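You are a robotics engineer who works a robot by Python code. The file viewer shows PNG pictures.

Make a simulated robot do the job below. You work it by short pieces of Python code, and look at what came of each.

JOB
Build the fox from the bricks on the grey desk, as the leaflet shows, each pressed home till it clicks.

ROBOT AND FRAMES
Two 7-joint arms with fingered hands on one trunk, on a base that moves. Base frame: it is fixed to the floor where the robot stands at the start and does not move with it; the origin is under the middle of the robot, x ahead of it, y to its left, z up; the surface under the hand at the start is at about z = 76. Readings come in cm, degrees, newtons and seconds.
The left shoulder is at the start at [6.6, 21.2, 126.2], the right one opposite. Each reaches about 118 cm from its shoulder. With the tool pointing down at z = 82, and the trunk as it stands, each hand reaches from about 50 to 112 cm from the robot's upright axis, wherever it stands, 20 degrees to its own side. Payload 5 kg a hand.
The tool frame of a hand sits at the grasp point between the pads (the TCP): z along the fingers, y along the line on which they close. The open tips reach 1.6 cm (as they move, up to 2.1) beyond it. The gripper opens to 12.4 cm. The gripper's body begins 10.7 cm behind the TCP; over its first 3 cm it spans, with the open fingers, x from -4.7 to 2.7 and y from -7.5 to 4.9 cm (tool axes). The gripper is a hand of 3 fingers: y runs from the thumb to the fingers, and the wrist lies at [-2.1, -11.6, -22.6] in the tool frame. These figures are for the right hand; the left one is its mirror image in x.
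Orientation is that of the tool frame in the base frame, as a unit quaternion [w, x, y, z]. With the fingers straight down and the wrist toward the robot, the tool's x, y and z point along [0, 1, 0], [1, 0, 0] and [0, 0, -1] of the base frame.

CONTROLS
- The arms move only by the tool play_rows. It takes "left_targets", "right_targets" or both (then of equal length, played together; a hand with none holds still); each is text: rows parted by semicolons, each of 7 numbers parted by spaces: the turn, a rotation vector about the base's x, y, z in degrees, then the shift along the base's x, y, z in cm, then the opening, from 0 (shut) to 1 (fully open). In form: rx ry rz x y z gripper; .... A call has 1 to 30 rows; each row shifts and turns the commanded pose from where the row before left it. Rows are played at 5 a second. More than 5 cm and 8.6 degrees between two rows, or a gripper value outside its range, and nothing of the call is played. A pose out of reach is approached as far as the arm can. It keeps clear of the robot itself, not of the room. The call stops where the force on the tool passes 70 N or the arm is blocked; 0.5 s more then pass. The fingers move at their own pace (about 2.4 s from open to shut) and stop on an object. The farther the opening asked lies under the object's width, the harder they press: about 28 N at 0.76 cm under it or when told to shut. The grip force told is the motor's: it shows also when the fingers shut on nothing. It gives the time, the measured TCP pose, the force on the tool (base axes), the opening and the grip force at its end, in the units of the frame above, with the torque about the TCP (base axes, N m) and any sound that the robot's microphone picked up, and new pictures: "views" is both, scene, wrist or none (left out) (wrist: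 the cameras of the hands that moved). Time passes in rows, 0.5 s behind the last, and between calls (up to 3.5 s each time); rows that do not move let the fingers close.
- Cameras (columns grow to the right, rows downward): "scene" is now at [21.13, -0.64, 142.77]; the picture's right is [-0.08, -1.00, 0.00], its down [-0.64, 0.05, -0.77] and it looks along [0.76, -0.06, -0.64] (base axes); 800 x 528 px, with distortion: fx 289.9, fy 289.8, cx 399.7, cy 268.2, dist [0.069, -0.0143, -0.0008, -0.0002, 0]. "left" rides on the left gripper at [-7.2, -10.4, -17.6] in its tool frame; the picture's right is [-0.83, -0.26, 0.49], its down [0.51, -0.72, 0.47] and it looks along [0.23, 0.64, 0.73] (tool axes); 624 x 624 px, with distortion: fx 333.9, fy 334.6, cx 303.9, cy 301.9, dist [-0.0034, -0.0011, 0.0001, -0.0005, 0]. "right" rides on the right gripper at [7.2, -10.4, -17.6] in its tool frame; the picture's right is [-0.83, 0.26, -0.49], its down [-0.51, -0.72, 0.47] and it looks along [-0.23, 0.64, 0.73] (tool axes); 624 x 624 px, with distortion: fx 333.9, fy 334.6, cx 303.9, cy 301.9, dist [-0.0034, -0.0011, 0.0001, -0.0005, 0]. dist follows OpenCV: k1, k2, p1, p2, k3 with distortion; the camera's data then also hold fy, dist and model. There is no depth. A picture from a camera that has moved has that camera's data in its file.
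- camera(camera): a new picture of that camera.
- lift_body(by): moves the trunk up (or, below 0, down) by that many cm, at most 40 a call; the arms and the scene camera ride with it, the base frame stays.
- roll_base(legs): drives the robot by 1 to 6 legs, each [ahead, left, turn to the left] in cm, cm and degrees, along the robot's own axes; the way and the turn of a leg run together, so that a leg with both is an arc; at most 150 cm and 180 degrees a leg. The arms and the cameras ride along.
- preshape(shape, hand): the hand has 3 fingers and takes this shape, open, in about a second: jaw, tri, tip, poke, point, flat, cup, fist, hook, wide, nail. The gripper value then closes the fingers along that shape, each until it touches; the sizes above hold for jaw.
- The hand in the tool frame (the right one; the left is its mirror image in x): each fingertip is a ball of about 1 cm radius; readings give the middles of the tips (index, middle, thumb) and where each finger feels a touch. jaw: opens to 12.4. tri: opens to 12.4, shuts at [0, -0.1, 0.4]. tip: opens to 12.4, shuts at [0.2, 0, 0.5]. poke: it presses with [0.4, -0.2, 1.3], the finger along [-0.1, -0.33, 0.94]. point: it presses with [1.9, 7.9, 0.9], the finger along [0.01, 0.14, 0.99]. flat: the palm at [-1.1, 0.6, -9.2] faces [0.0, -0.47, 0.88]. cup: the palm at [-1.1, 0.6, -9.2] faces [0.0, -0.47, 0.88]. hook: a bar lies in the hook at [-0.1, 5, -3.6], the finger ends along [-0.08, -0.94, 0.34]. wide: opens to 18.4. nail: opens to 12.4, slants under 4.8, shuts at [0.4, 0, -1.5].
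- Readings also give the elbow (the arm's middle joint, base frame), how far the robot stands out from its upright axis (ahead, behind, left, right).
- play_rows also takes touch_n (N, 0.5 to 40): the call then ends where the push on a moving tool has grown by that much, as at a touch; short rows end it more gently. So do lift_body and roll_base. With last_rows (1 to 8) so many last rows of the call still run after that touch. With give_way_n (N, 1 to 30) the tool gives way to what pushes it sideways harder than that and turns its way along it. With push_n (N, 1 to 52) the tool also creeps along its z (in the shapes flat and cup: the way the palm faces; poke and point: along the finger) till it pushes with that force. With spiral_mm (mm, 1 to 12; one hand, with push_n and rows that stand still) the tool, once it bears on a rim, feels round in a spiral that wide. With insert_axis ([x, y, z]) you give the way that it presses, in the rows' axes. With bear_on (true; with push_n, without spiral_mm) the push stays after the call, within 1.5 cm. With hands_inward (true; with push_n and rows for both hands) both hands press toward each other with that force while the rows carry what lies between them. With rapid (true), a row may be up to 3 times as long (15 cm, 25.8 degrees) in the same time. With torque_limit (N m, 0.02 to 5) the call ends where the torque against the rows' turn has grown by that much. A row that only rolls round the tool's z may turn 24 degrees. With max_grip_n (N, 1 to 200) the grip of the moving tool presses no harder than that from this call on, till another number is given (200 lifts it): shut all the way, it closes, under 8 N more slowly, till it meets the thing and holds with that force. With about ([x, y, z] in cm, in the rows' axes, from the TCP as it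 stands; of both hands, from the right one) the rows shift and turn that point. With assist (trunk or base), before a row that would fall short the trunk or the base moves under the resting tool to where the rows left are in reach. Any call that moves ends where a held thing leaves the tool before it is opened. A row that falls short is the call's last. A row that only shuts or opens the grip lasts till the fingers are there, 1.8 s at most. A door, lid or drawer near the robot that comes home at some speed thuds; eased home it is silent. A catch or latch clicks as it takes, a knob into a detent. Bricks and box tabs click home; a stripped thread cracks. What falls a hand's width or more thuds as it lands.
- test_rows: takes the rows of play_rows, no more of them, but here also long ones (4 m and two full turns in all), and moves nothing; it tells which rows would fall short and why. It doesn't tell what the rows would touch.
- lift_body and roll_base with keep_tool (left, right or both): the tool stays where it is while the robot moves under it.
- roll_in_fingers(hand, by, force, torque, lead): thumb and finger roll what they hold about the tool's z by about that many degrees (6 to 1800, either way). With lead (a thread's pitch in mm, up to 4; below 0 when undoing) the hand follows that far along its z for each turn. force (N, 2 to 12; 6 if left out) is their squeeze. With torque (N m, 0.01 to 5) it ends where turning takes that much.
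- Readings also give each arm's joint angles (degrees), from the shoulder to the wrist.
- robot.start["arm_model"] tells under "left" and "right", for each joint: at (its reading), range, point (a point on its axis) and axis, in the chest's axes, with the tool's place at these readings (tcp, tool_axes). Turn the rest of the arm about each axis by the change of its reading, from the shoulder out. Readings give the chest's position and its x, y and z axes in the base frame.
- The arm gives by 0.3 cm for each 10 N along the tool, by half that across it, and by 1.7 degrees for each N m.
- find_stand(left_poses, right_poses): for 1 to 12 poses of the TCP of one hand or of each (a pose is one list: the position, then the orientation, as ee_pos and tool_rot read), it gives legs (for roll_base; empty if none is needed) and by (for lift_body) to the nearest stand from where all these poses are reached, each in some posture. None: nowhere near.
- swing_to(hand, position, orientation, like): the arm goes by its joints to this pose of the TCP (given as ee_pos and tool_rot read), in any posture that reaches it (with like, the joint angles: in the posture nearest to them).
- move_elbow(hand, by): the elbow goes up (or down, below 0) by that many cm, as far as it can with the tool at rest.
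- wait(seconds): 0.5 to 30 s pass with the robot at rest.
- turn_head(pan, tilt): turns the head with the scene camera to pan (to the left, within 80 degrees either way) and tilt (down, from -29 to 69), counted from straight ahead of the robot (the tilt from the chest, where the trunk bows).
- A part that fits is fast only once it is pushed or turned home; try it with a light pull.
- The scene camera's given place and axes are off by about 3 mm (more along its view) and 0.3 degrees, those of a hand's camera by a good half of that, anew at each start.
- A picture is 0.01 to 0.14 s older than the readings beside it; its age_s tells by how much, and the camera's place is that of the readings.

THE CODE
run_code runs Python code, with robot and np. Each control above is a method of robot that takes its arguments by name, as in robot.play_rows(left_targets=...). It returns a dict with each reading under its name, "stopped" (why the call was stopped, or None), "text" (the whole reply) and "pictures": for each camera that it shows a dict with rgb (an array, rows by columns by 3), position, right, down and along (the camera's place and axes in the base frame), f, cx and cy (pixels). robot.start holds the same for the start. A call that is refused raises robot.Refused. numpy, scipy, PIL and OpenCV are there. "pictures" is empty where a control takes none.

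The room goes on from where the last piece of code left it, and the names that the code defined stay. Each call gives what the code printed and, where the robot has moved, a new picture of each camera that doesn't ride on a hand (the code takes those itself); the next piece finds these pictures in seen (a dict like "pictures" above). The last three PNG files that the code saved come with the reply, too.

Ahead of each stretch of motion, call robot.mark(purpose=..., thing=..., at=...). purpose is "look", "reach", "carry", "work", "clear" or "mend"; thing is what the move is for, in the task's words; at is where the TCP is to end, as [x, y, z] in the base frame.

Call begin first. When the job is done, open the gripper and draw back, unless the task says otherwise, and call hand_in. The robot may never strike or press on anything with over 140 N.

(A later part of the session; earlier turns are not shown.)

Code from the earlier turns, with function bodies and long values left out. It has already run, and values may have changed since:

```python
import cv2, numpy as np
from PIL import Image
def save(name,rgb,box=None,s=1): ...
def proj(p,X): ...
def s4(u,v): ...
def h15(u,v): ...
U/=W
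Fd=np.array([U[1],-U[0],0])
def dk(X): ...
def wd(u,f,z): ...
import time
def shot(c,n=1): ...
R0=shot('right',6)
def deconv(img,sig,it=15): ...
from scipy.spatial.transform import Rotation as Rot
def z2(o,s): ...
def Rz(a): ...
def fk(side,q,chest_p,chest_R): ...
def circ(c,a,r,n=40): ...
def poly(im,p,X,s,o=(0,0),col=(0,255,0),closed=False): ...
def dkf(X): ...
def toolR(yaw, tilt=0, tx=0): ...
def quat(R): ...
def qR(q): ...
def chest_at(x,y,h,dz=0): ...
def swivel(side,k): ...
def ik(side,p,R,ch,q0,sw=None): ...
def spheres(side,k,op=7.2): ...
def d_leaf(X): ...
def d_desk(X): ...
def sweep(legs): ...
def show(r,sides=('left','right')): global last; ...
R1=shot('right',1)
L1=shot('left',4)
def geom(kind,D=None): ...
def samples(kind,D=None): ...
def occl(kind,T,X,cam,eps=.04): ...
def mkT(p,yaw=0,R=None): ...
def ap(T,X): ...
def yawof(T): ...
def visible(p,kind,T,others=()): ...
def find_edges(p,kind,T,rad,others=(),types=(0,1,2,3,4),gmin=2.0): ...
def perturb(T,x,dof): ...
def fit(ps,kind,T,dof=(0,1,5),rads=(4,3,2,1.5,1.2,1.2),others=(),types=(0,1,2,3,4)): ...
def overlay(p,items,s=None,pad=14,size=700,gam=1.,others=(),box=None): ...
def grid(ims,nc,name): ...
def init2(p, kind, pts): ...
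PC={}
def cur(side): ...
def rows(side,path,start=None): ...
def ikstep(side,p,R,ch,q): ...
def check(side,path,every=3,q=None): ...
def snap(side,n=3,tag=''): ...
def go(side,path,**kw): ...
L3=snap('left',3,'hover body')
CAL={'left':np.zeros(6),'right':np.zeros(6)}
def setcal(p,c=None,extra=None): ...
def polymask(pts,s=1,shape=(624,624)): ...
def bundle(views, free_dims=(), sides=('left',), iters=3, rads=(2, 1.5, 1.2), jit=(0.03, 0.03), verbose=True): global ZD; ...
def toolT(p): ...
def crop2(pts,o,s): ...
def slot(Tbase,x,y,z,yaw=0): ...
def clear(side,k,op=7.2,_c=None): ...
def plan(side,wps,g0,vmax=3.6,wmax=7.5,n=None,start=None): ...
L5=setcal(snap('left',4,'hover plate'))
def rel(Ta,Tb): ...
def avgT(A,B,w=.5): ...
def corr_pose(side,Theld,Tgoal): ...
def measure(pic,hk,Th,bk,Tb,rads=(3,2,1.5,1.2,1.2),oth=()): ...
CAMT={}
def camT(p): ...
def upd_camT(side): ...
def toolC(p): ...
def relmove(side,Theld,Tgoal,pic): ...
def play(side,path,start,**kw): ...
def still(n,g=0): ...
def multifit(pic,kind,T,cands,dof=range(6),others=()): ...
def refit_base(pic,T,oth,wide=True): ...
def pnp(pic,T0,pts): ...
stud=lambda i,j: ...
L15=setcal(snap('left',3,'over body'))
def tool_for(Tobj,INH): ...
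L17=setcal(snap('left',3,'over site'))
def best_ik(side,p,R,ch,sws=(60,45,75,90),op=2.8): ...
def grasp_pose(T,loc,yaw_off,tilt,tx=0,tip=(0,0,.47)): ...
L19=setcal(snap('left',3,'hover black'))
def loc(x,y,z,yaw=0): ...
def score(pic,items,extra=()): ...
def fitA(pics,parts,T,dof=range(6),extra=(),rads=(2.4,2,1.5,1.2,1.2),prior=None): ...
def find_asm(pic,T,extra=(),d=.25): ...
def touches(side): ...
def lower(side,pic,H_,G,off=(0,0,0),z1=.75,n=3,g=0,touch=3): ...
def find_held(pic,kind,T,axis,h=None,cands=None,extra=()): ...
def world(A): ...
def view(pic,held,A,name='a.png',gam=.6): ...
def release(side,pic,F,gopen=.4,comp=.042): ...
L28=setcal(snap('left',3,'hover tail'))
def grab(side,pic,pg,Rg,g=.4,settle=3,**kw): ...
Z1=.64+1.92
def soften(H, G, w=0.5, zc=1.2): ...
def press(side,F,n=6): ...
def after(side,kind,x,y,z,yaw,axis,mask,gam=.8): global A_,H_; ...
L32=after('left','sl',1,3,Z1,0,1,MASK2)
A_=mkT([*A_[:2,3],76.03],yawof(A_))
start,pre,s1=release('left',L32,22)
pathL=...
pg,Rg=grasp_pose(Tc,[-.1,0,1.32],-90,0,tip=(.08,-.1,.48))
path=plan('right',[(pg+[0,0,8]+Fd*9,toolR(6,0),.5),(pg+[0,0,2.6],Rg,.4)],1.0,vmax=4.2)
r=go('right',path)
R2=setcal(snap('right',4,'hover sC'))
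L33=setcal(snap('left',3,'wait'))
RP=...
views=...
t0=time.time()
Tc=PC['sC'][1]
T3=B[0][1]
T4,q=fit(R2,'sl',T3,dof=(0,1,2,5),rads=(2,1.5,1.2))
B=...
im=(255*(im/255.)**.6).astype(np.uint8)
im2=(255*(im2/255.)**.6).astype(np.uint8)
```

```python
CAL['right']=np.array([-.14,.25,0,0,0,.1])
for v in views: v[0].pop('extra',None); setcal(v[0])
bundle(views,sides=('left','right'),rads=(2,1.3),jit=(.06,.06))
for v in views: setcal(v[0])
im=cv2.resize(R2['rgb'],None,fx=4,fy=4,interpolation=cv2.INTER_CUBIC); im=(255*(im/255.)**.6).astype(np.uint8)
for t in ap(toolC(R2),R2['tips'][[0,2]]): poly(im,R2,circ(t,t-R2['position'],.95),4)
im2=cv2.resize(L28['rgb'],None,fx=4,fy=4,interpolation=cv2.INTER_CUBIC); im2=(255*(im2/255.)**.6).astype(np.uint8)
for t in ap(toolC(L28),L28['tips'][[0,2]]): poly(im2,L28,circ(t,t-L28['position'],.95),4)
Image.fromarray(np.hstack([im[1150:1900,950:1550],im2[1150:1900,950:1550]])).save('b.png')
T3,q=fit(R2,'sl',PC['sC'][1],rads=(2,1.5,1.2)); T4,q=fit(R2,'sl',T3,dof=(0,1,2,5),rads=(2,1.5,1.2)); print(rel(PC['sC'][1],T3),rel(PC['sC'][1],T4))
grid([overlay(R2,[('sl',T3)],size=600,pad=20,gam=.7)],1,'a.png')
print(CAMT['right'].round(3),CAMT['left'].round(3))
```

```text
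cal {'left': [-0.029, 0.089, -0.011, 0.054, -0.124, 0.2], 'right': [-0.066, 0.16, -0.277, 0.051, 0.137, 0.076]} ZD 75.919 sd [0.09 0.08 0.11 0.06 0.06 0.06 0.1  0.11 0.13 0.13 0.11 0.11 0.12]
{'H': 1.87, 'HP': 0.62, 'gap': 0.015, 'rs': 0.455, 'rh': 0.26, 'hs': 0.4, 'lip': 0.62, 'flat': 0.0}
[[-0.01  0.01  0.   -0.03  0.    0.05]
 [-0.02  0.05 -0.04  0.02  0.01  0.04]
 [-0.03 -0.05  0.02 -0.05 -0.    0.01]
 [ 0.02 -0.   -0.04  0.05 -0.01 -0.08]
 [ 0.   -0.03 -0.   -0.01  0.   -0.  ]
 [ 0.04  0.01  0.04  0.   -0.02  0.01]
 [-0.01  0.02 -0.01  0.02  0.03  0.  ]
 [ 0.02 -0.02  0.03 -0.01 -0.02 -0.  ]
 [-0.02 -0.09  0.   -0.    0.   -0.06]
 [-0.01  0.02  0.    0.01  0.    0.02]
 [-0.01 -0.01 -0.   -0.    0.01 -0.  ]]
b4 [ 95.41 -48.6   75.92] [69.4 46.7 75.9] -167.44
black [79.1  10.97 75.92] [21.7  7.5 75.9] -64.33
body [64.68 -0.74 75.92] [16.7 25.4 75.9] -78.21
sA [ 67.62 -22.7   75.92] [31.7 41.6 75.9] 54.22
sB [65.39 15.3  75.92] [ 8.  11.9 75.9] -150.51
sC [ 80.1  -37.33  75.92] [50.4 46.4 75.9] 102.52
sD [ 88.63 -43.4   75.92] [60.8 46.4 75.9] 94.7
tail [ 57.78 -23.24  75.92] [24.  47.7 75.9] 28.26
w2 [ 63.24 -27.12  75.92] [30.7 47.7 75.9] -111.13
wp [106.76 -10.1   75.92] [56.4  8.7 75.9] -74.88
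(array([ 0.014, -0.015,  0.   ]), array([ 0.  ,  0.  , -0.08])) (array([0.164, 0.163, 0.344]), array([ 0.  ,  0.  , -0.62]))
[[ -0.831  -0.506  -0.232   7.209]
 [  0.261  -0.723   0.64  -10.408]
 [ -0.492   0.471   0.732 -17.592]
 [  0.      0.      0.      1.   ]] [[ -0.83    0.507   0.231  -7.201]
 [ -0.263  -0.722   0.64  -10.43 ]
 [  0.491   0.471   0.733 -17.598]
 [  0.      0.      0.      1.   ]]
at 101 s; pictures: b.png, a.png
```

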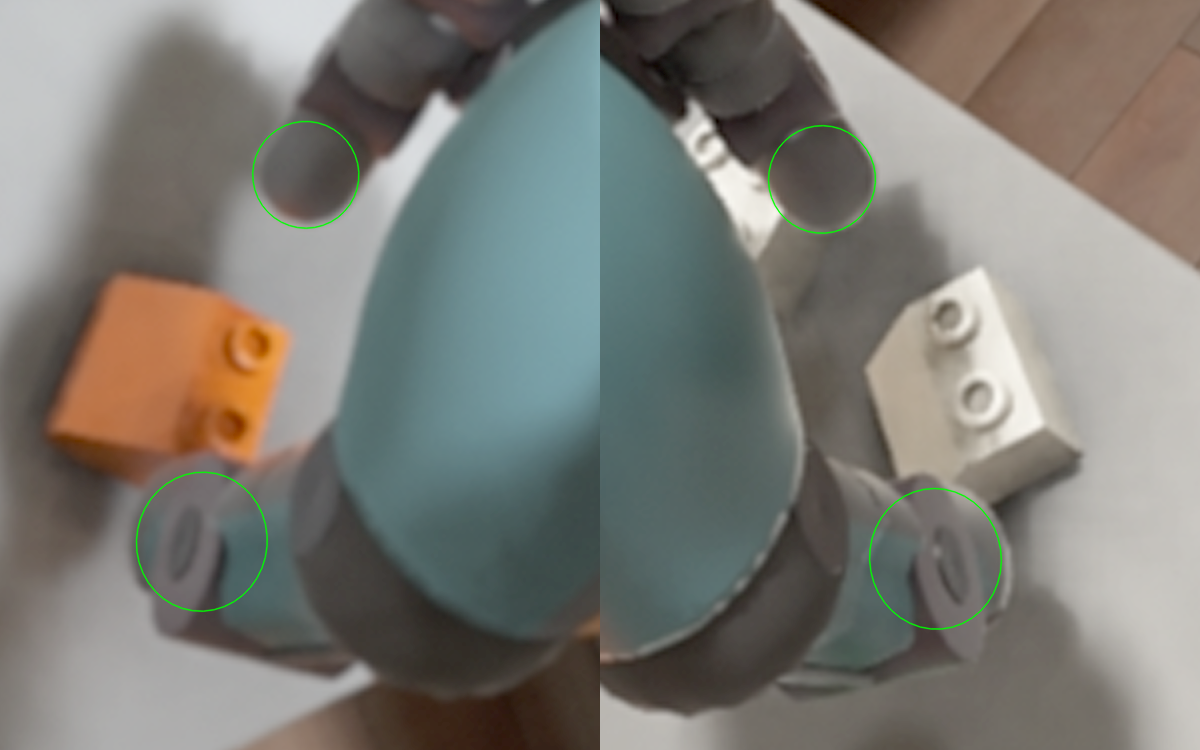

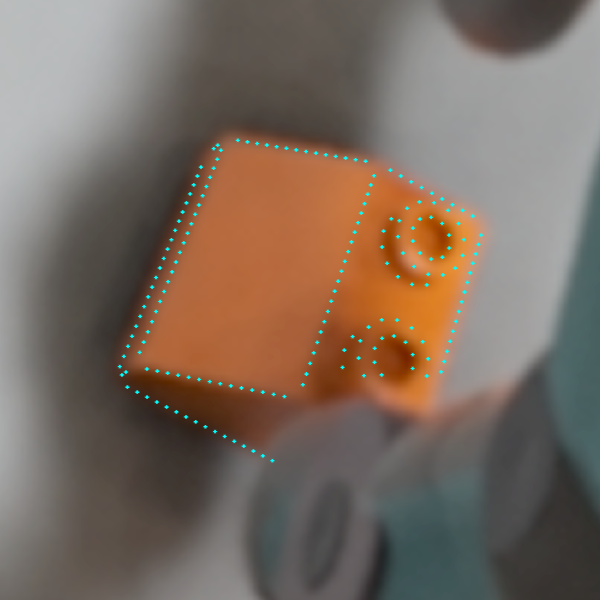

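```python
Tc=T3.copy(); Tc[2,3]=76.0
pg,Rg=grasp_pose(Tc,[-.05,0,1.34],-90,0,tip=(.1,-.1,.48))
r=grab('right',R2,pg,Rg)
R3=setcal(snap('right',4,'grip sC'))
save('r.png',(255*(R3['rgb']/255.)**.7).astype(np.uint8),(230,270,430,480),5)
```

```text
t 104.2 stopped: None | base [1.89, -24.81, -17.5] chest [6.28, -26.74, 127.12]
right pos [80.2, -37.47, 77.64] dk [50.5, 46.4, 77.6] yaw 12.18 z [0.003, 0.0, -1.0] F [-0.4, -0.4, -0.8] T [0.01, -0.01, -0.01] w 2.56 g 27.9
   q [77.7, 16.8, -68.0, 84.8, -145.9, 62.7, -146.7] sw 59 {'wall': (41.8, 'knuck'), 'leaf': (9.6, 'knuck'), 'desk': (5.3, 'knuck')} tips [[0.29, 2.22, 0.5], [-1.25, -0.4, -7.03], [-0.11, -2.3, 0.27]]
  >> left_mean force: [0.15, -0.09, -0.04]
  >> right_mean force: [-0.15, 0.01, -0.13]
  >> right_touch: [[0.31, 1.55, 0.52], -, [0.03, -1.53, 0.31]]
  >> right joints allow a turn about the tool's z of: [150.0, -20.0]
at 104 s; pictures: scene, r.png
```

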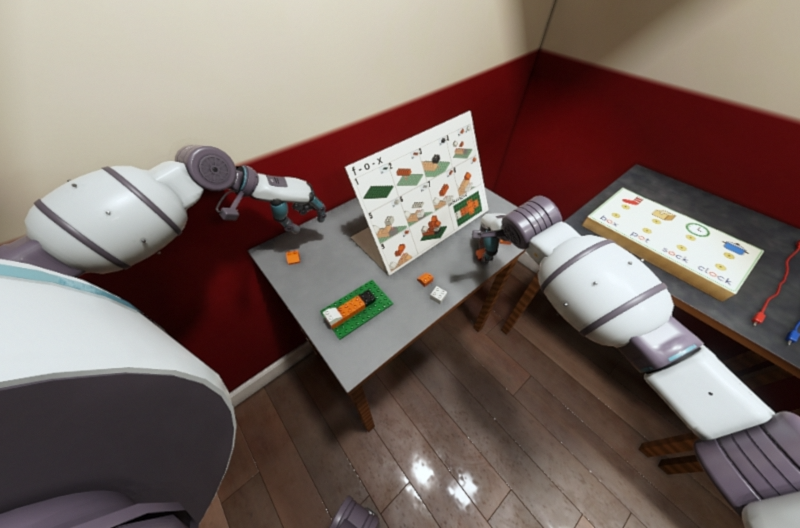

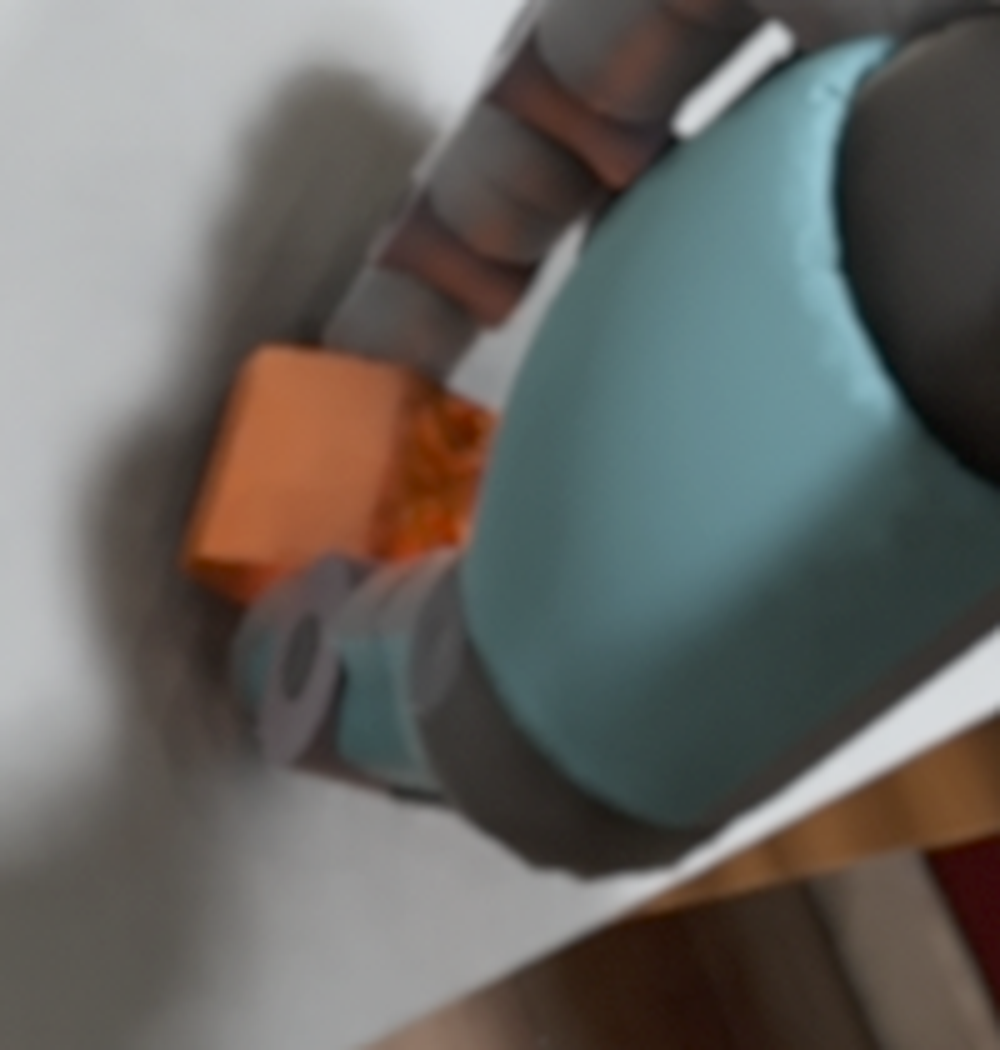

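```python
MASKR=polymask([np.array([(1248,505),(1020,460),(840,392),(780,410),(745,455),(740,570),(760,905),(920,760),(1060,960),(1248,1070)])/2,
  crop2([(900,30),(680,140),(580,250),(500,410),(465,545),(390,563),(330,550),(235,620),(230,700),(280,770),(440,805),(580,880),(720,830),(1000,630),(1000,0)],(230,270),5),
  crop2([(530,0),(410,180),(320,335),(445,378),(600,210),(760,0)],(230,270),5)])
MASKR=cv2.erode(MASKR.astype(np.uint8),np.ones((5,5),np.uint8))>0
R3['mask']=MASKR
def find_held(pic,kind,T,axis,h=None,cands=None,extra=(),up=None,sup=1.5,pics=None,sh=.1):
    tp=ap(toolC(pic),pic['tips'][[0,2]])
    def prior(T2):
        l=ap(np.linalg.inv(T2),tp); s=np.sign(l[0,axis]); o=[(l[:,axis].mean()*s+.05)/.07*1.2]
        if h: o.append((l[:,2].mean()-h)/sh*1.2)
        if up is not None: o+=list(np.degrees(np.cross(T2[:3,2],up))/sup*1.2)
        return o
    best=[]; pics=pics or [pic]
    for c in cands or [np.zeros(6)]+[np.eye(6)[i]*s*(.15 if i<3 else 4) for i in(0,1,3,4,5) for s in(-1,1)]:
        T0=T@mkT(c[:3],R=Rot.from_rotvec(np.radians(c[3:])).as_matrix())
        T1,q=fitA(pics,[(kind,np.eye(4))],T0,prior=prior,extra=extra); best.append((sum(score(p_,[(kind,T1)],extra) for p_ in pics),T1,q))
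    best.sort(key=lambda a:-a[0]); sc,T1,q=best[0]
    print('held',[round(b[0]) for b in best[:4]],q,rel(T,T1),'tips',ap(np.linalg.inv(T1),tp).round(2).tolist()); return T1
H_=find_held(R3,'sl',Tc@mkT([0,-.1,0],3),1,1.3,up=np.array([0,0,1.]))
grid([overlay(R3,[('sl',H_)],gam=.7,size=700,pad=25)],1,'a.png')
INH=np.linalg.inv(toolC(R3))@H_
ph,Rh=tool_for(slot(A_,5,3,Z1+1.3,180),INH)
Tt=toolC(R3); start=(Tt[:3,3],Tt[:3,:3])
path=plan('right',[(start[0]+[0,0,3.2]-U*1.5,toolR(13,0),0),(wd(32,44.5,83.5),toolR(30,0),0),(ph+[0,0,1.3]+U*3+Fd*1.5,Rh,0),(ph,Rh,0)],0,start=start)
q=check('right',path,3)
```

```text
held [52, 52, 52, 52] (110, 0.38) (array([ 0.067, -0.099,  0.265]), array([-0.04, -0.6 , -0.78])) tips [[-0.06, -2.12, 1.05], [-0.28, 2.41, 1.28]]
   0 [50.2, 46.4, 79.0] err 0.0 sw 59 [78.0, 17.0, -68.0, 86.0, -145.0, 64.0, -147.0] {'wall': (41.6, 'knuck'), 'leaf': (10.1, 'knuck'), 'desk': (6.5, 'knuck')}
   3 [43.0, 46.0, 82.7] err 0.0 sw 59 [78.0, 19.0, -69.0, 97.0, -143.0, 68.0, -148.0] {'wall': (40.9, 'knuck'), 'leaf': (11.2, 'knuck'), 'desk': (10.2, 'knuck')}
   6 [31.7, 44.4, 83.5] err 0.0 sw 58 [77.0, 17.0, -72.0, 106.0, -144.0, 71.0, -148.0] {'wall': (39.2, 'knuck'), 'leaf': (10.1, 'knuck'), 'desk': (11.0, 'knuck')}
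   9 [21.7, 41.1, 83.2] err 0.0 sw 57 [76.0, 13.0, -77.0, 109.0, -143.0, 71.0, -152.0] {'wall': (35.7, 'knuck'), 'leaf': (7.4, 'knuck'), 'desk': (10.7, 'knuck')}
   12 [13.3, 37.1, 81.8] err 0.0 sw 55 [75.0, 6.0, -82.0, 108.0, -145.0, 71.0, -153.0] {'wall': (31.8, 'knuck'), 'leaf': (9.4, 'knuck'), 'desk': (9.3, 'knuck')}
   13 [12.7, 36.8, 81.4] err 0.0 sw 55 [75.0, 5.0, -82.0, 108.0, -146.0, 71.0, -153.0] {'wall': (31.5, 'knuck'), 'leaf': (9.9, 'knuck'), 'desk': (8.9, 'knuck')}
  worst {'wall': (31.5, 'knuck', 13), 'leaf': (7.1, 'knuck', 10), 'desk': (6.5, 'knuck', 0)} rows 14
at 104 s; pictures: a.png
```

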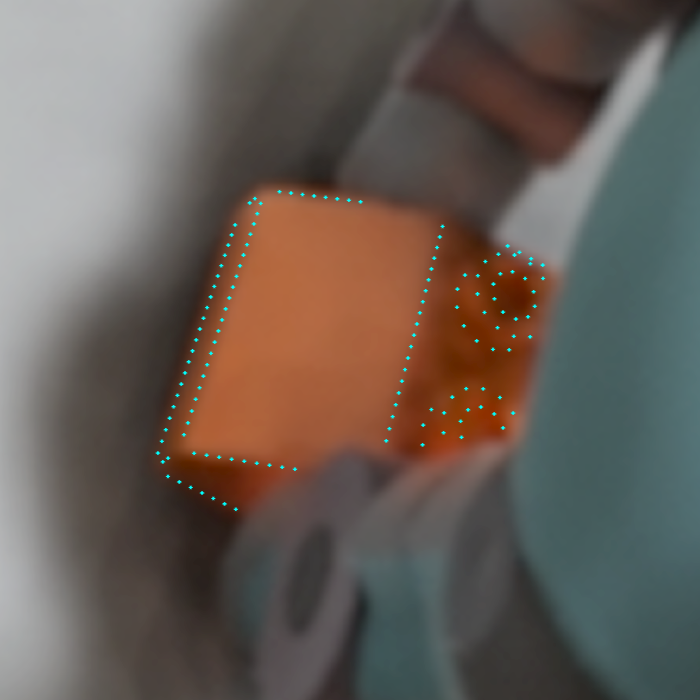

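```python
def setgrad(p,gam,sig=.55,dec=0):
    im=p.get('f32',p['rgb']).astype(np.float32); lin=255*(im/255)**gam
    if dec: lin=deconv(lin,dec,12).astype(np.float32)
    lin=cv2.GaussianBlur(lin,(0,0),sig); loc_=cv2.GaussianBlur(lin,(0,0),4).mean(2,keepdims=True)
    k=(np.maximum(loc_,2)/255)**(1/gam-1)/gam
    p['grad']=[(cv2.Scharr(lin,cv2.CV_32F,1,0)/32*k).astype(np.float32),(cv2.Scharr(lin,cv2.CV_32F,0,1)/32*k).astype(np.float32)]
for gam,dec in[(1,0),(2.2,0),(1,1.1),(2.2,1.1)]:
    out=[]
    for pic,n in[(R2,'sC'),(R0,'w2'),(R0,'sA'),(R0,'tail'),(R1,'b4'),(L28,'tail'),(L33,'sB'),(L19,'black')]:
        setgrad(pic,gam,dec=dec if pic['side']=='right' else dec*.6); k,T=PC[n]; T4,q=fit(pic,k,T,dof=(0,1,2,5),rads=(2,1.5,1.2,1.2)); out.append((round(float(T4[2,3]-76),2),q[1])); pic.pop('grad')
    print(gam,dec,out)
```

```text
1 0 [(0.28, 0.38), (0.45, 0.48), (-0.53, 0.38), (0.47, 0.52), (-0.5, 0.47), (0.12, 0.38), (-0.02, 0.47), (-0.2, 0.29)]
2.2 0 [(0.11, 0.4), (0.06, 0.48), (0.16, 0.5), (0.2, 0.44), (0.19, 0.38), (0.01, 0.36), (-0.03, 0.46), (-0.13, 0.25)]
1 1.1 [(0.17, 0.48), (0.26, 0.51), (-0.28, 0.47), (0.26, 0.49), (-0.3, 0.48), (0.09, 0.36), (-0.03, 0.46), (-0.19, 0.32)]
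2.2 1.1 [(-0.03, 0.39), (-0.47, 0.52), (0.09, 0.56), (-0.3, 0.44), (0.39, 0.45), (-0.05, 0.36), (-0.05, 0.44), (-0.1, 0.27)]
at 104 s; pictures: none, as the robot has not moved
```

```python
def look(side,n=4,mask=None,tag=''):
    p=setcal(snap(side,n,tag)); p['mask']=mask; setgrad(p,2.2,dec=.7 if side=='right' else 0); return p
setgrad(R3,2.2,dec=.7)
H_=find_held(R3,'sl',Tc@mkT([0,-.1,0],3),1,1.4,up=np.array([0,0,1.]))
INH=np.linalg.inv(toolC(R3))@H_
ph,Rh=tool_for(slot(A_,5,3,Z1+1.3,180),INH)
path=plan('right',[(start[0]+[0,0,3.2]-U*1.5,toolR(13,0),0),(wd(32,44.5,83.5),toolR(30,0),0),(ph+[0,0,1.3]+U*3+Fd*1.5,Rh,0),(ph,Rh,0)],0,start=start)
robot.mark(purpose='carry',thing='orange slope to the front end of the 2x6 (step 4)',at=(ph-[0,0,1.3]).round(1).tolist())
r=play('right',path,start)
R4=look('right',5,MASKR,'sC over site'); upd_camT('right')
H_=find_held(R4,'sl',toolC(R4)@INH,1,1.4,up=np.array([0,0,1.]))
A_=find_asm(R4,A_,[('sl',H_)])
print('held vs slot',rel(slot(A_,5,3,Z1,180),H_))
view(R4,('sl',H_),A_,gam=.7)
L34=look('left',2); save('l.png',L34['rgb'],(374,0,624,330),3)
```

```text
held [55, 53, 42, 40] (106, 0.44) (array([ 0.033, -0.136,  0.196]), array([ 0.13, -0.46, -0.64])) tips [[-0.03, -2.08, 1.13], [-0.24, 2.45, 1.34]]
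t 107.7 stopped: None | base [1.89, -24.81, -17.5] chest [6.28, -26.76, 127.14]
right pos [54.79, -7.92, 81.28] dk [12.7, 36.9, 81.3] yaw 50.12 z [0.011, 0.0, -1.0] F [-0.2, -0.2, -0.1] T [0.03, -0.01, -0.05] w 2.6 g 28.0
   q [80.5, 6.1, -87.7, 108.1, -143.6, 66.8, -146.7] sw 63 {'wall': (31.8, 'knuck'), 'leaf': (10.0, 'knuck'), 'desk': (8.9, 'knuck')} tips [[0.29, 2.22, 0.5], [-1.34, -0.33, -7.05], [0.12, -2.28, 0.31]]
  >> right_touch: [[0.31, 1.58, 0.49], -, [0.15, -1.58, 0.24]]
  >> right joints allow a turn about the tool's z of: [360.0, -30.0]
held [67, 67, 67, 67] (127, 0.4) (array([ 0.089, -0.022, -0.012]), array([ 0.57, -0.07, -1.72])) tips [[-0.06, -2.05, 1.16], [-0.18, 2.45, 1.28]]
asm 687 (1411, 0.3) (array([ 0.006, -0.164,  0.032]), array([ 0.05,  0.34, -0.02]))
held vs slot (array([1.400e-01, 1.000e-03, 1.052e+00]), array([ 0.46,  0.18, -1.66]))
at 108 s; pictures: scene, a.png, l.png
```

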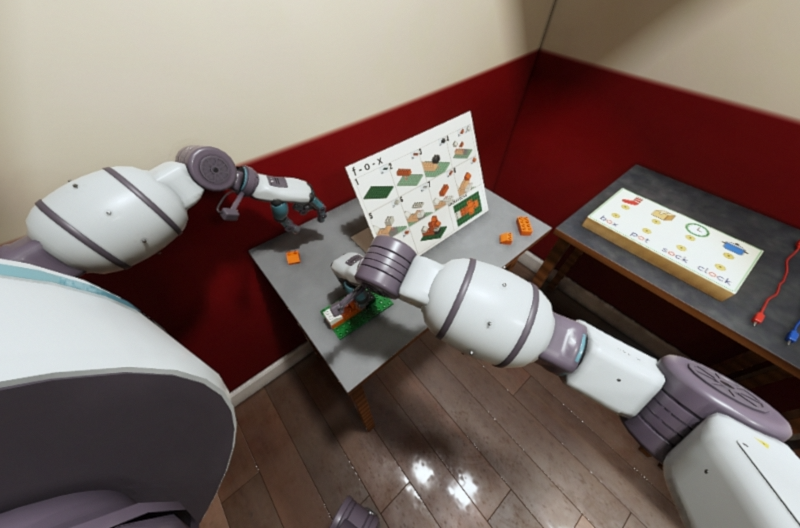

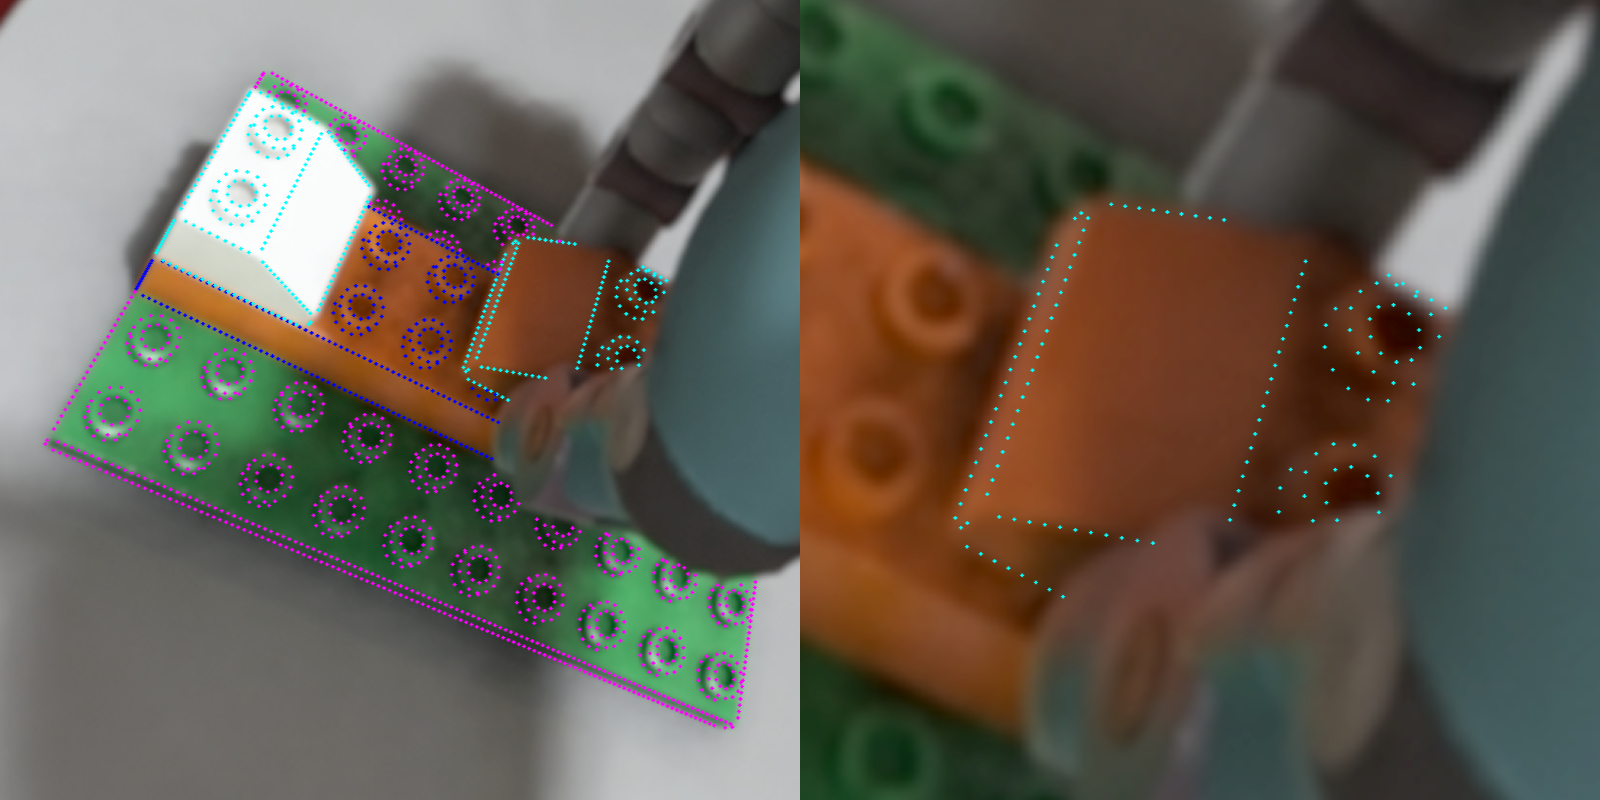

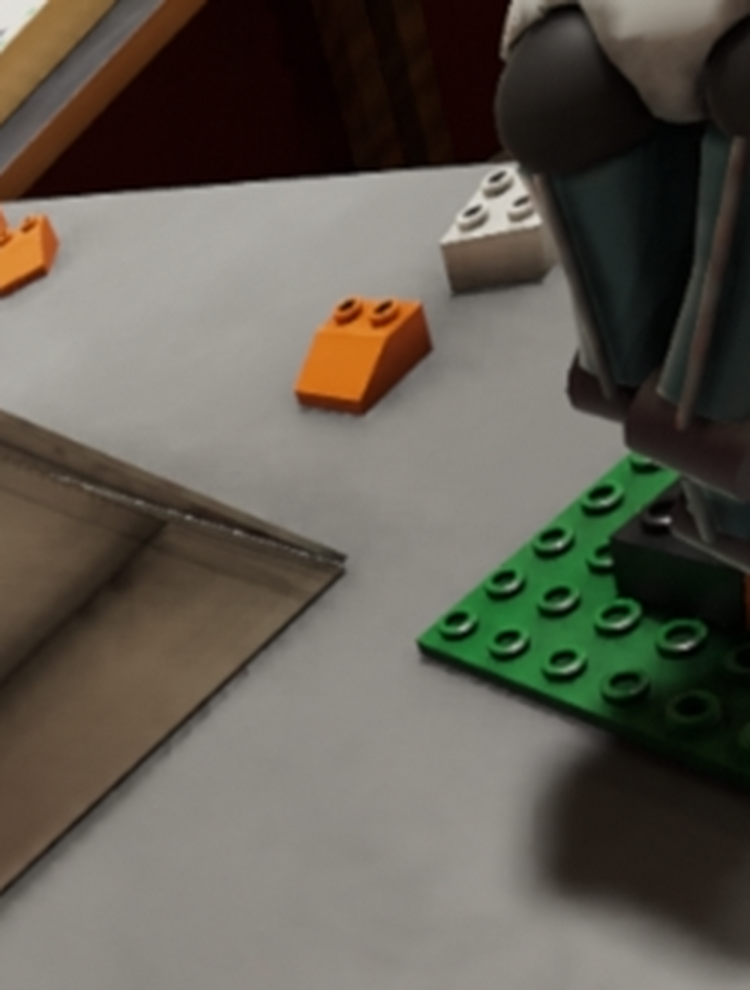

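```python
def find_held(pic,kind,T,axis,h=None,cands=None,extra=(),up=None,sup=1.0,pics=None,sh=.03,sy=.02):
    tp=ap(toolC(pic),pic['tips'][[0,2]])
    def prior(T2):
        l=ap(np.linalg.inv(T2),tp); s=np.sign(l[0,axis]); o=[(l[:,axis].mean()*s+.05)/sy]
        if h: o.append((l[:,2].mean()-h)/sh)
        if up is not None: o+=list(np.degrees(np.cross(T2[:3,2],up))/sup*1.2)
        return o
    best=[]; pics=pics or [pic]
    for c in cands or [np.zeros(6)]+[np.eye(6)[i]*s*(.15 if i<3 else 3) for i in(0,1,3,4,5) for s in(-1,1)]:
        T0=T@mkT(c[:3],R=Rot.from_rotvec(np.radians(c[3:])).as_matrix())
        T1,q=fitA(pics,[(kind,np.eye(4))],T0,prior=prior,extra=extra); best.append((sum(score(p_,[(kind,T1)],extra) for p_ in pics),T1,q))
    best.sort(key=lambda a:-a[0]); sc,T1,q=best[0]
    print('held',[round(b[0]) for b in best[:4]],q,rel(T,T1),'tips',ap(np.linalg.inv(T1),tp).round(2).tolist()); return T1
UP=np.array([0,0,1.])
H_=find_held(R4,'sl',H_,1,1.42,up=UP); G=slot(A_,5,3,Z1,180); print('held vs slot',rel(G,H_))
r,INH=lower('right',R4,H_,G,n=2)
R5=look('right',5,MASKR,'sC touch')
A_=find_asm(R5,A_,[('sl',toolC(R5)@INH)],d=.15); G=slot(A_,5,3,Z1,180)
H_=find_held(R5,'sl',toolC(R5)@INH,1,1.42,extra=world(A_),up=UP)
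print('pred vs slot',rel(G,toolC(R5)@INH)); print('held vs slot',rel(G,H_))
view(R5,('sl',H_),A_,gam=.7)
```

```text
held [35, 34, 34, 33] (77, 0.25) (array([-0.064,  0.14 , -0.194]), array([-0.41, -0.36, -0.28])) tips [[0.02, -2.2, 1.34], [-0.11, 2.3, 1.49]]
held vs slot (array([0.08 , 0.144, 0.859]), array([ 0.05, -0.18, -1.94]))
t 110.2 stopped: stopped in row 9 (right hand): the force on the tool changed by as much as was asked; the commanded pose now lies on the row's line, as far along as the tool got | base [1.89, -24.81, -17.5] chest [6.28, -26.75, 127.14]
right pos [54.92, -7.88, 80.55] dk [12.8, 36.8, 80.6] yaw 51.72 z [0.006, -0.0, -1.0] F [0.0, -0.1, -0.1] T [0.0, 0.0, 0.0] w 2.61 g 27.7
   q [80.7, 6.2, -88.3, 107.0, -142.4, 65.1, -148.7] sw 64 {'wall': (31.7, 'knuck'), 'leaf': (9.8, 'knuck'), 'desk': (8.0, 'knuck')} tips [[0.29, 2.22, 0.5], [-1.34, -0.33, -7.05], [0.12, -2.28, 0.31]]
  >> right_touch: [[0.29, 1.57, 0.42], -, [0.14, -1.55, 0.37]]
  >> right joints allow a turn about the tool's z of: [360.0, -20.0]
  >> stopped in row 9 (right hand): the force on the tool changed by as much as was asked; the commanded pose now lies on the row's line, as far along as the tool got
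asm 717 (1396, 0.29) (array([-0.059, -0.098, -0.019]), array([-0.06, -0.06,  0.  ]))
held [30, 30, 29, 29] (78, 0.31) (array([-0.028,  0.004, -0.009]), array([-0.2 ,  0.69,  1.03])) tips [[-0.01, -2.21, 1.34], [-0.06, 2.3, 1.51]]
pred vs slot (array([-0.058, -0.03 ,  0.106]), array([ 0.22, -0.34, -0.35]))
held vs slot (array([-0.086, -0.025,  0.097]), array([0.03, 0.35, 0.67]))
at 110 s; pictures: scene, a.png
```

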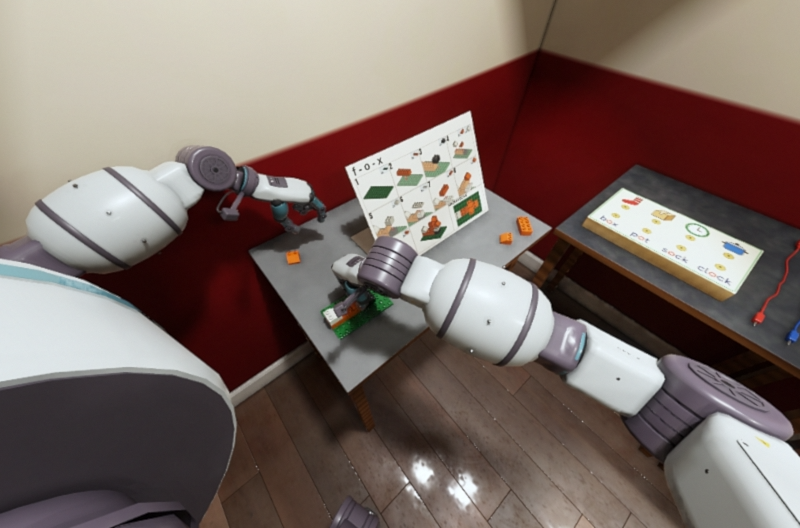

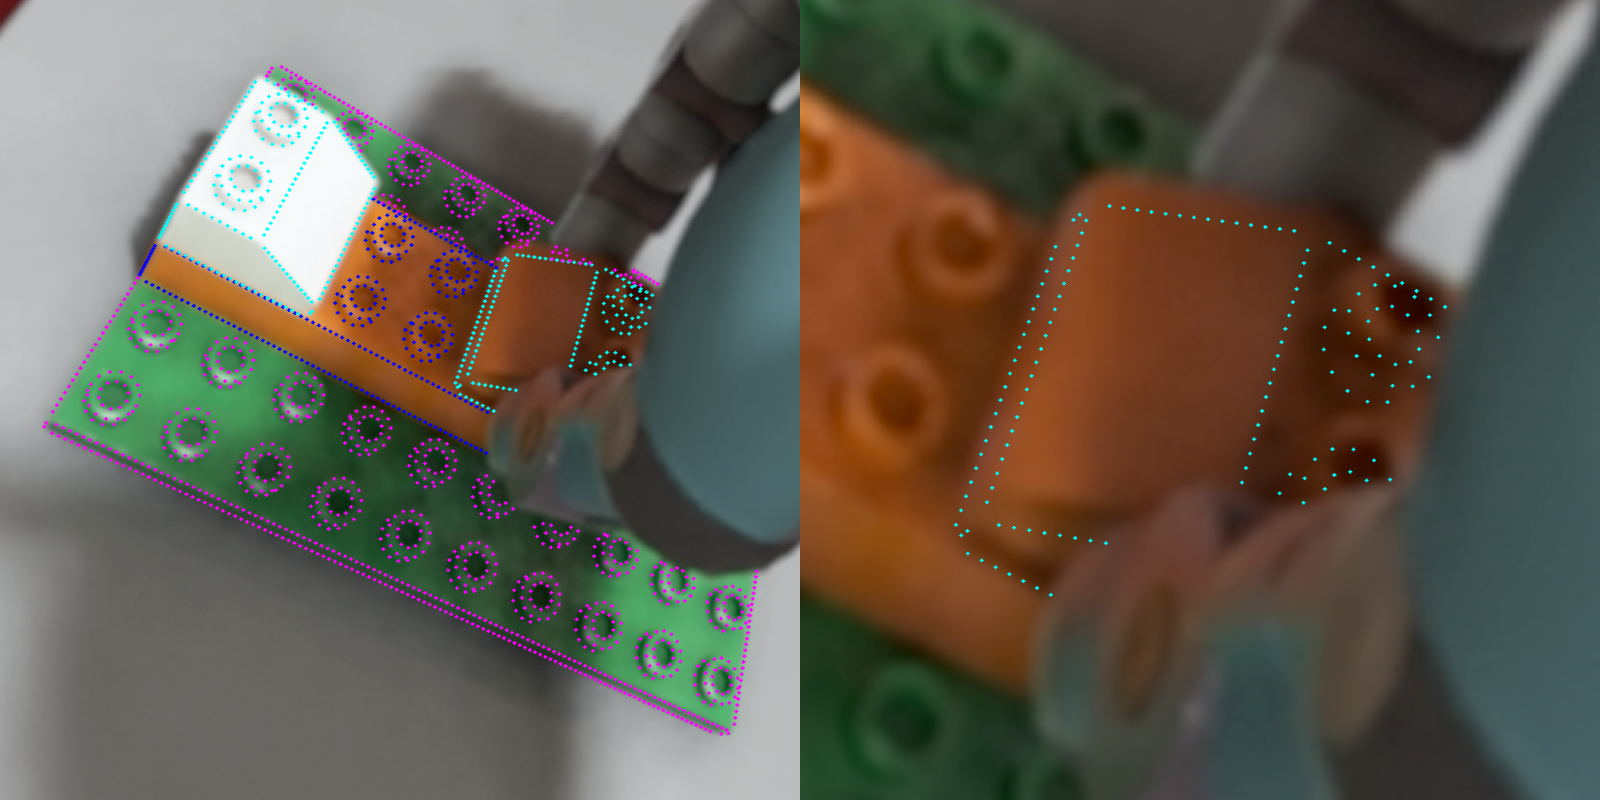

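```python
def at_touch(pic,kind,G,z=.33,d=.15):
    out=[]
    for dx in(0,d,-d):
        for dy in(0,d,-d):
            T1,q=fitA(pic,[(kind,np.eye(4))],G@mkT([dx,dy,z]),dof=(0,1,5),extra=world(A_)); out.append((score(pic,[(kind,T1)],world(A_)),T1,q))
    out.sort(key=lambda a:-a[0]); T1=out[0][1]
    print('at touch',[round(o[0]) for o in out[:4]],out[0][2],rel(G,T1),'tips',ap(np.linalg.inv(T1)@toolC(pic),pic['tips'][[0,2]]).round(2).tolist()); return T1
H_=at_touch(R5,'sl',G)
view(R5,('sl',H_),A_,gam=.7)
print(toolC(R4)[:3,3],R4['tcp'],toolC(R5)[:3,3],R5['tcp'],A_[:3,3])
```

```text
at touch [55, 55, 55, 55] (107, 0.28) (array([ 0.011, -0.188,  0.331]), array([0.  , 0.  , 0.08])) tips [[-0.07, -2.05, 1.1], [-0.17, 2.46, 1.28]]
[54.66237579 -7.95425118 81.3030992 ] [54.79 -7.92 81.28] [54.77920801 -7.92603363 80.53040087] [54.92 -7.88 80.55] [54.50904348 -7.7294347  76.04355227]
at 110 s; pictures: a.png
```

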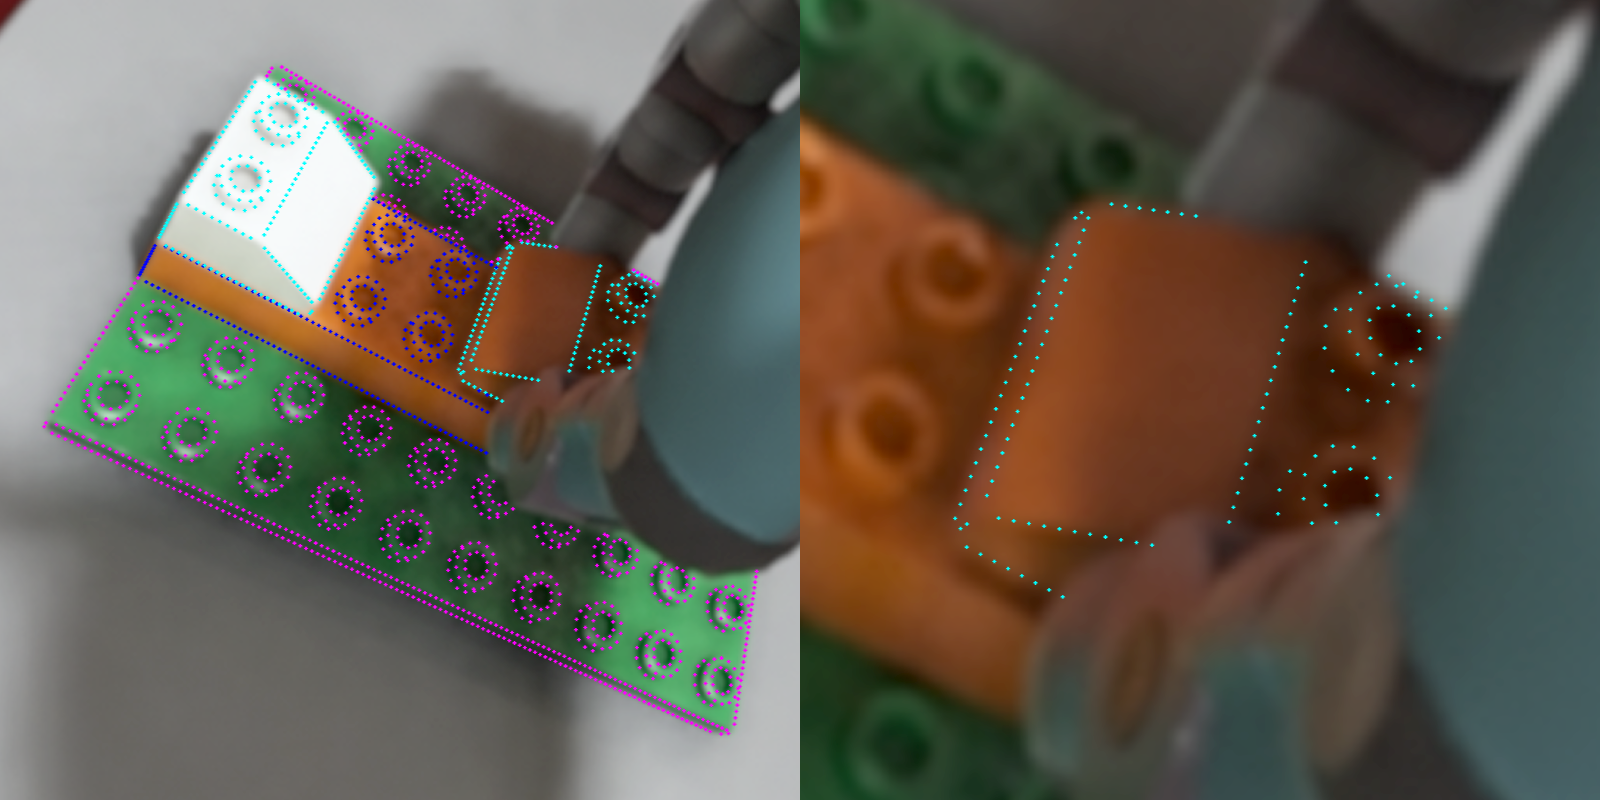

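```python
def nudge(side,G,dl,yaw=0):
    d=G[:3,:3]@[dl[0],dl[1],0]
    txt=f'0 0 0 0 0 0.14 0; 0 0 {yaw:.2f} {d[0]:.3f} {d[1]:.3f} 0 0; 0 0 0 0 0 -0.08 0; 0 0 0 0 0 -0.08 0'
    r=robot.play_rows(**{side+'_targets':txt}); show(r,[side]); return r
robot.mark(purpose='work',thing='press the orange slope home (step 4)',at=[54.7,-8.05,80.2])
nudge('right',G,(-.01,.17))
CAL['right']=CAL['right']+np.array([-.04,.11,-.1,0,0,0])
R6=look('right',4,MASKR,'sC touch'); upd_camT('right')
A_=find_asm(R6,A_,[('sl',H_)],d=.15); G=slot(A_,5,3,Z1,180)
H_=at_touch(R6,'sl',G); e=rel(G,H_)[0]
if np.hypot(e[0],e[1])<.11:
    r=press('right',22)
    R7=look('right',4,MASKR,'sC pressed'); A_=find_asm(R7,A_,[('sl',G)],d=.15); G=slot(A_,5,3,Z1,180)
    H_=at_touch(R7,'sl',G,z=0,d=.1); view(R7,('sl',G),A_,gam=.7)
```

```text
t 111.2 stopped: None | base [1.89, -24.81, -17.5] chest [6.28, -26.75, 127.14]
right pos [54.83, -7.7, 80.57] dk [12.6, 36.7, 80.6] yaw 51.72 z [0.009, 0.001, -1.0] F [0.1, -1.0, 1.6] T [0.0, 0.0, 0.03] w 2.61 g 28.5
   q [80.7, 6.2, -88.3, 107.1, -142.4, 65.1, -148.6] sw 64 {'wall': (31.7, 'knuck'), 'leaf': (9.9, 'knuck'), 'desk': (8.1, 'knuck')} tips [[0.29, 2.22, 0.5], [-1.34, -0.33, -7.05], [0.12, -2.28, 0.31]]
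  >> right_touch: [[0.33, 1.62, 0.49], -, [0.08, -1.44, 0.34]]
  >> right joints allow a turn about the tool's z of: [360.0, -20.0]
asm 713 (1404, 0.29) (array([-0.025, -0.077,  0.115]), array([-0.03,  0.02,  0.05]))
at touch [51, 51, 51, 51] (108, 0.31) (array([ 0.096, -0.109,  0.33 ]), array([0.  , 0.  , 0.45])) tips [[-0.08, -2.22, 1.11], [-0.16, 2.28, 1.27]]
at 111 s; pictures: scene
```

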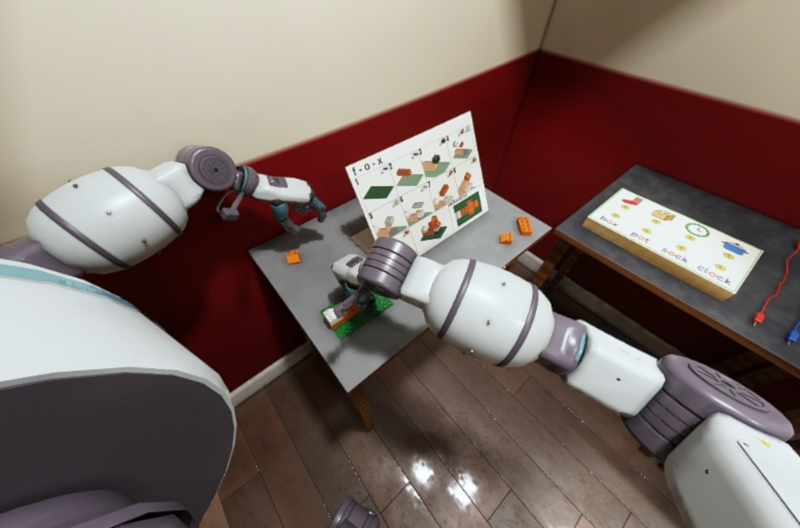

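```python
def press(side,F,n=6,G=None,dl=None):
    txt=still(n)
    if dl is not None:
        d=G[:3,:3]@[dl[0],dl[1],0]; txt=f'0 0 0 {d[0]:.3f} {d[1]:.3f} 0 0; '+txt
    r=robot.play_rows(**{side+'_targets':txt},push_n=F,insert_axis=[0,0,-1]); show(r,[side]); return r
r=press('right',22,5,G,(-.08,.1))
R7=look('right',4,MASKR,'sC pressed'); A_=find_asm(R7,A_,[('sl',G)],d=.15); G=slot(A_,5,3,Z1,180)
H_=at_touch(R7,'sl',G,z=0,d=.1); view(R7,('sl',G),A_,gam=.7)
```

```text
t 112.5 stopped: None | base [1.89, -24.81, -17.5] chest [6.16, -26.86, 127.29]
right pos [54.85, -7.78, 80.05] dk [12.7, 36.8, 80.0] yaw 51.72 z [0.01, 0.005, -1.0] F [-1.2, -0.6, 21.2] T [0.04, 0.01, -0.09] w 2.63 g 28.0
   q [80.3, 6.4, -88.6, 106.7, -142.9, 64.1, -148.6] sw 64 {'wall': (31.8, 'knuck'), 'leaf': (9.7, 'knuck'), 'desk': (7.7, 'knuck')} tips [[0.29, 2.22, 0.5], [-1.34, -0.33, -7.05], [0.12, -2.28, 0.31]]
  >> left_mean force: [0.48, -0.03, -0.18]
  >> right_mean force: [-0.36, -0.15, 15.75]
  >> right_touch: [[0.36, 1.62, 0.52], -, [0.08, -1.51, 0.33]]
  >> right joints allow a turn about the tool's z of: [360.0, -20.0]
  >> heard: click
asm 697 (1335, 0.29) (array([-0.103,  0.053, -0.006]), array([0.09, 0.03, 0.11]))
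at touch [52, 52, 51, 51] (101, 0.26) (array([-0.013, -0.016, -0.001]), array([-0.  ,  0.  , -0.15])) tips [[-0.08, -2.29, 0.93], [-0.19, 2.21, 1.06]]
at 113 s; pictures: scene, a.png
```

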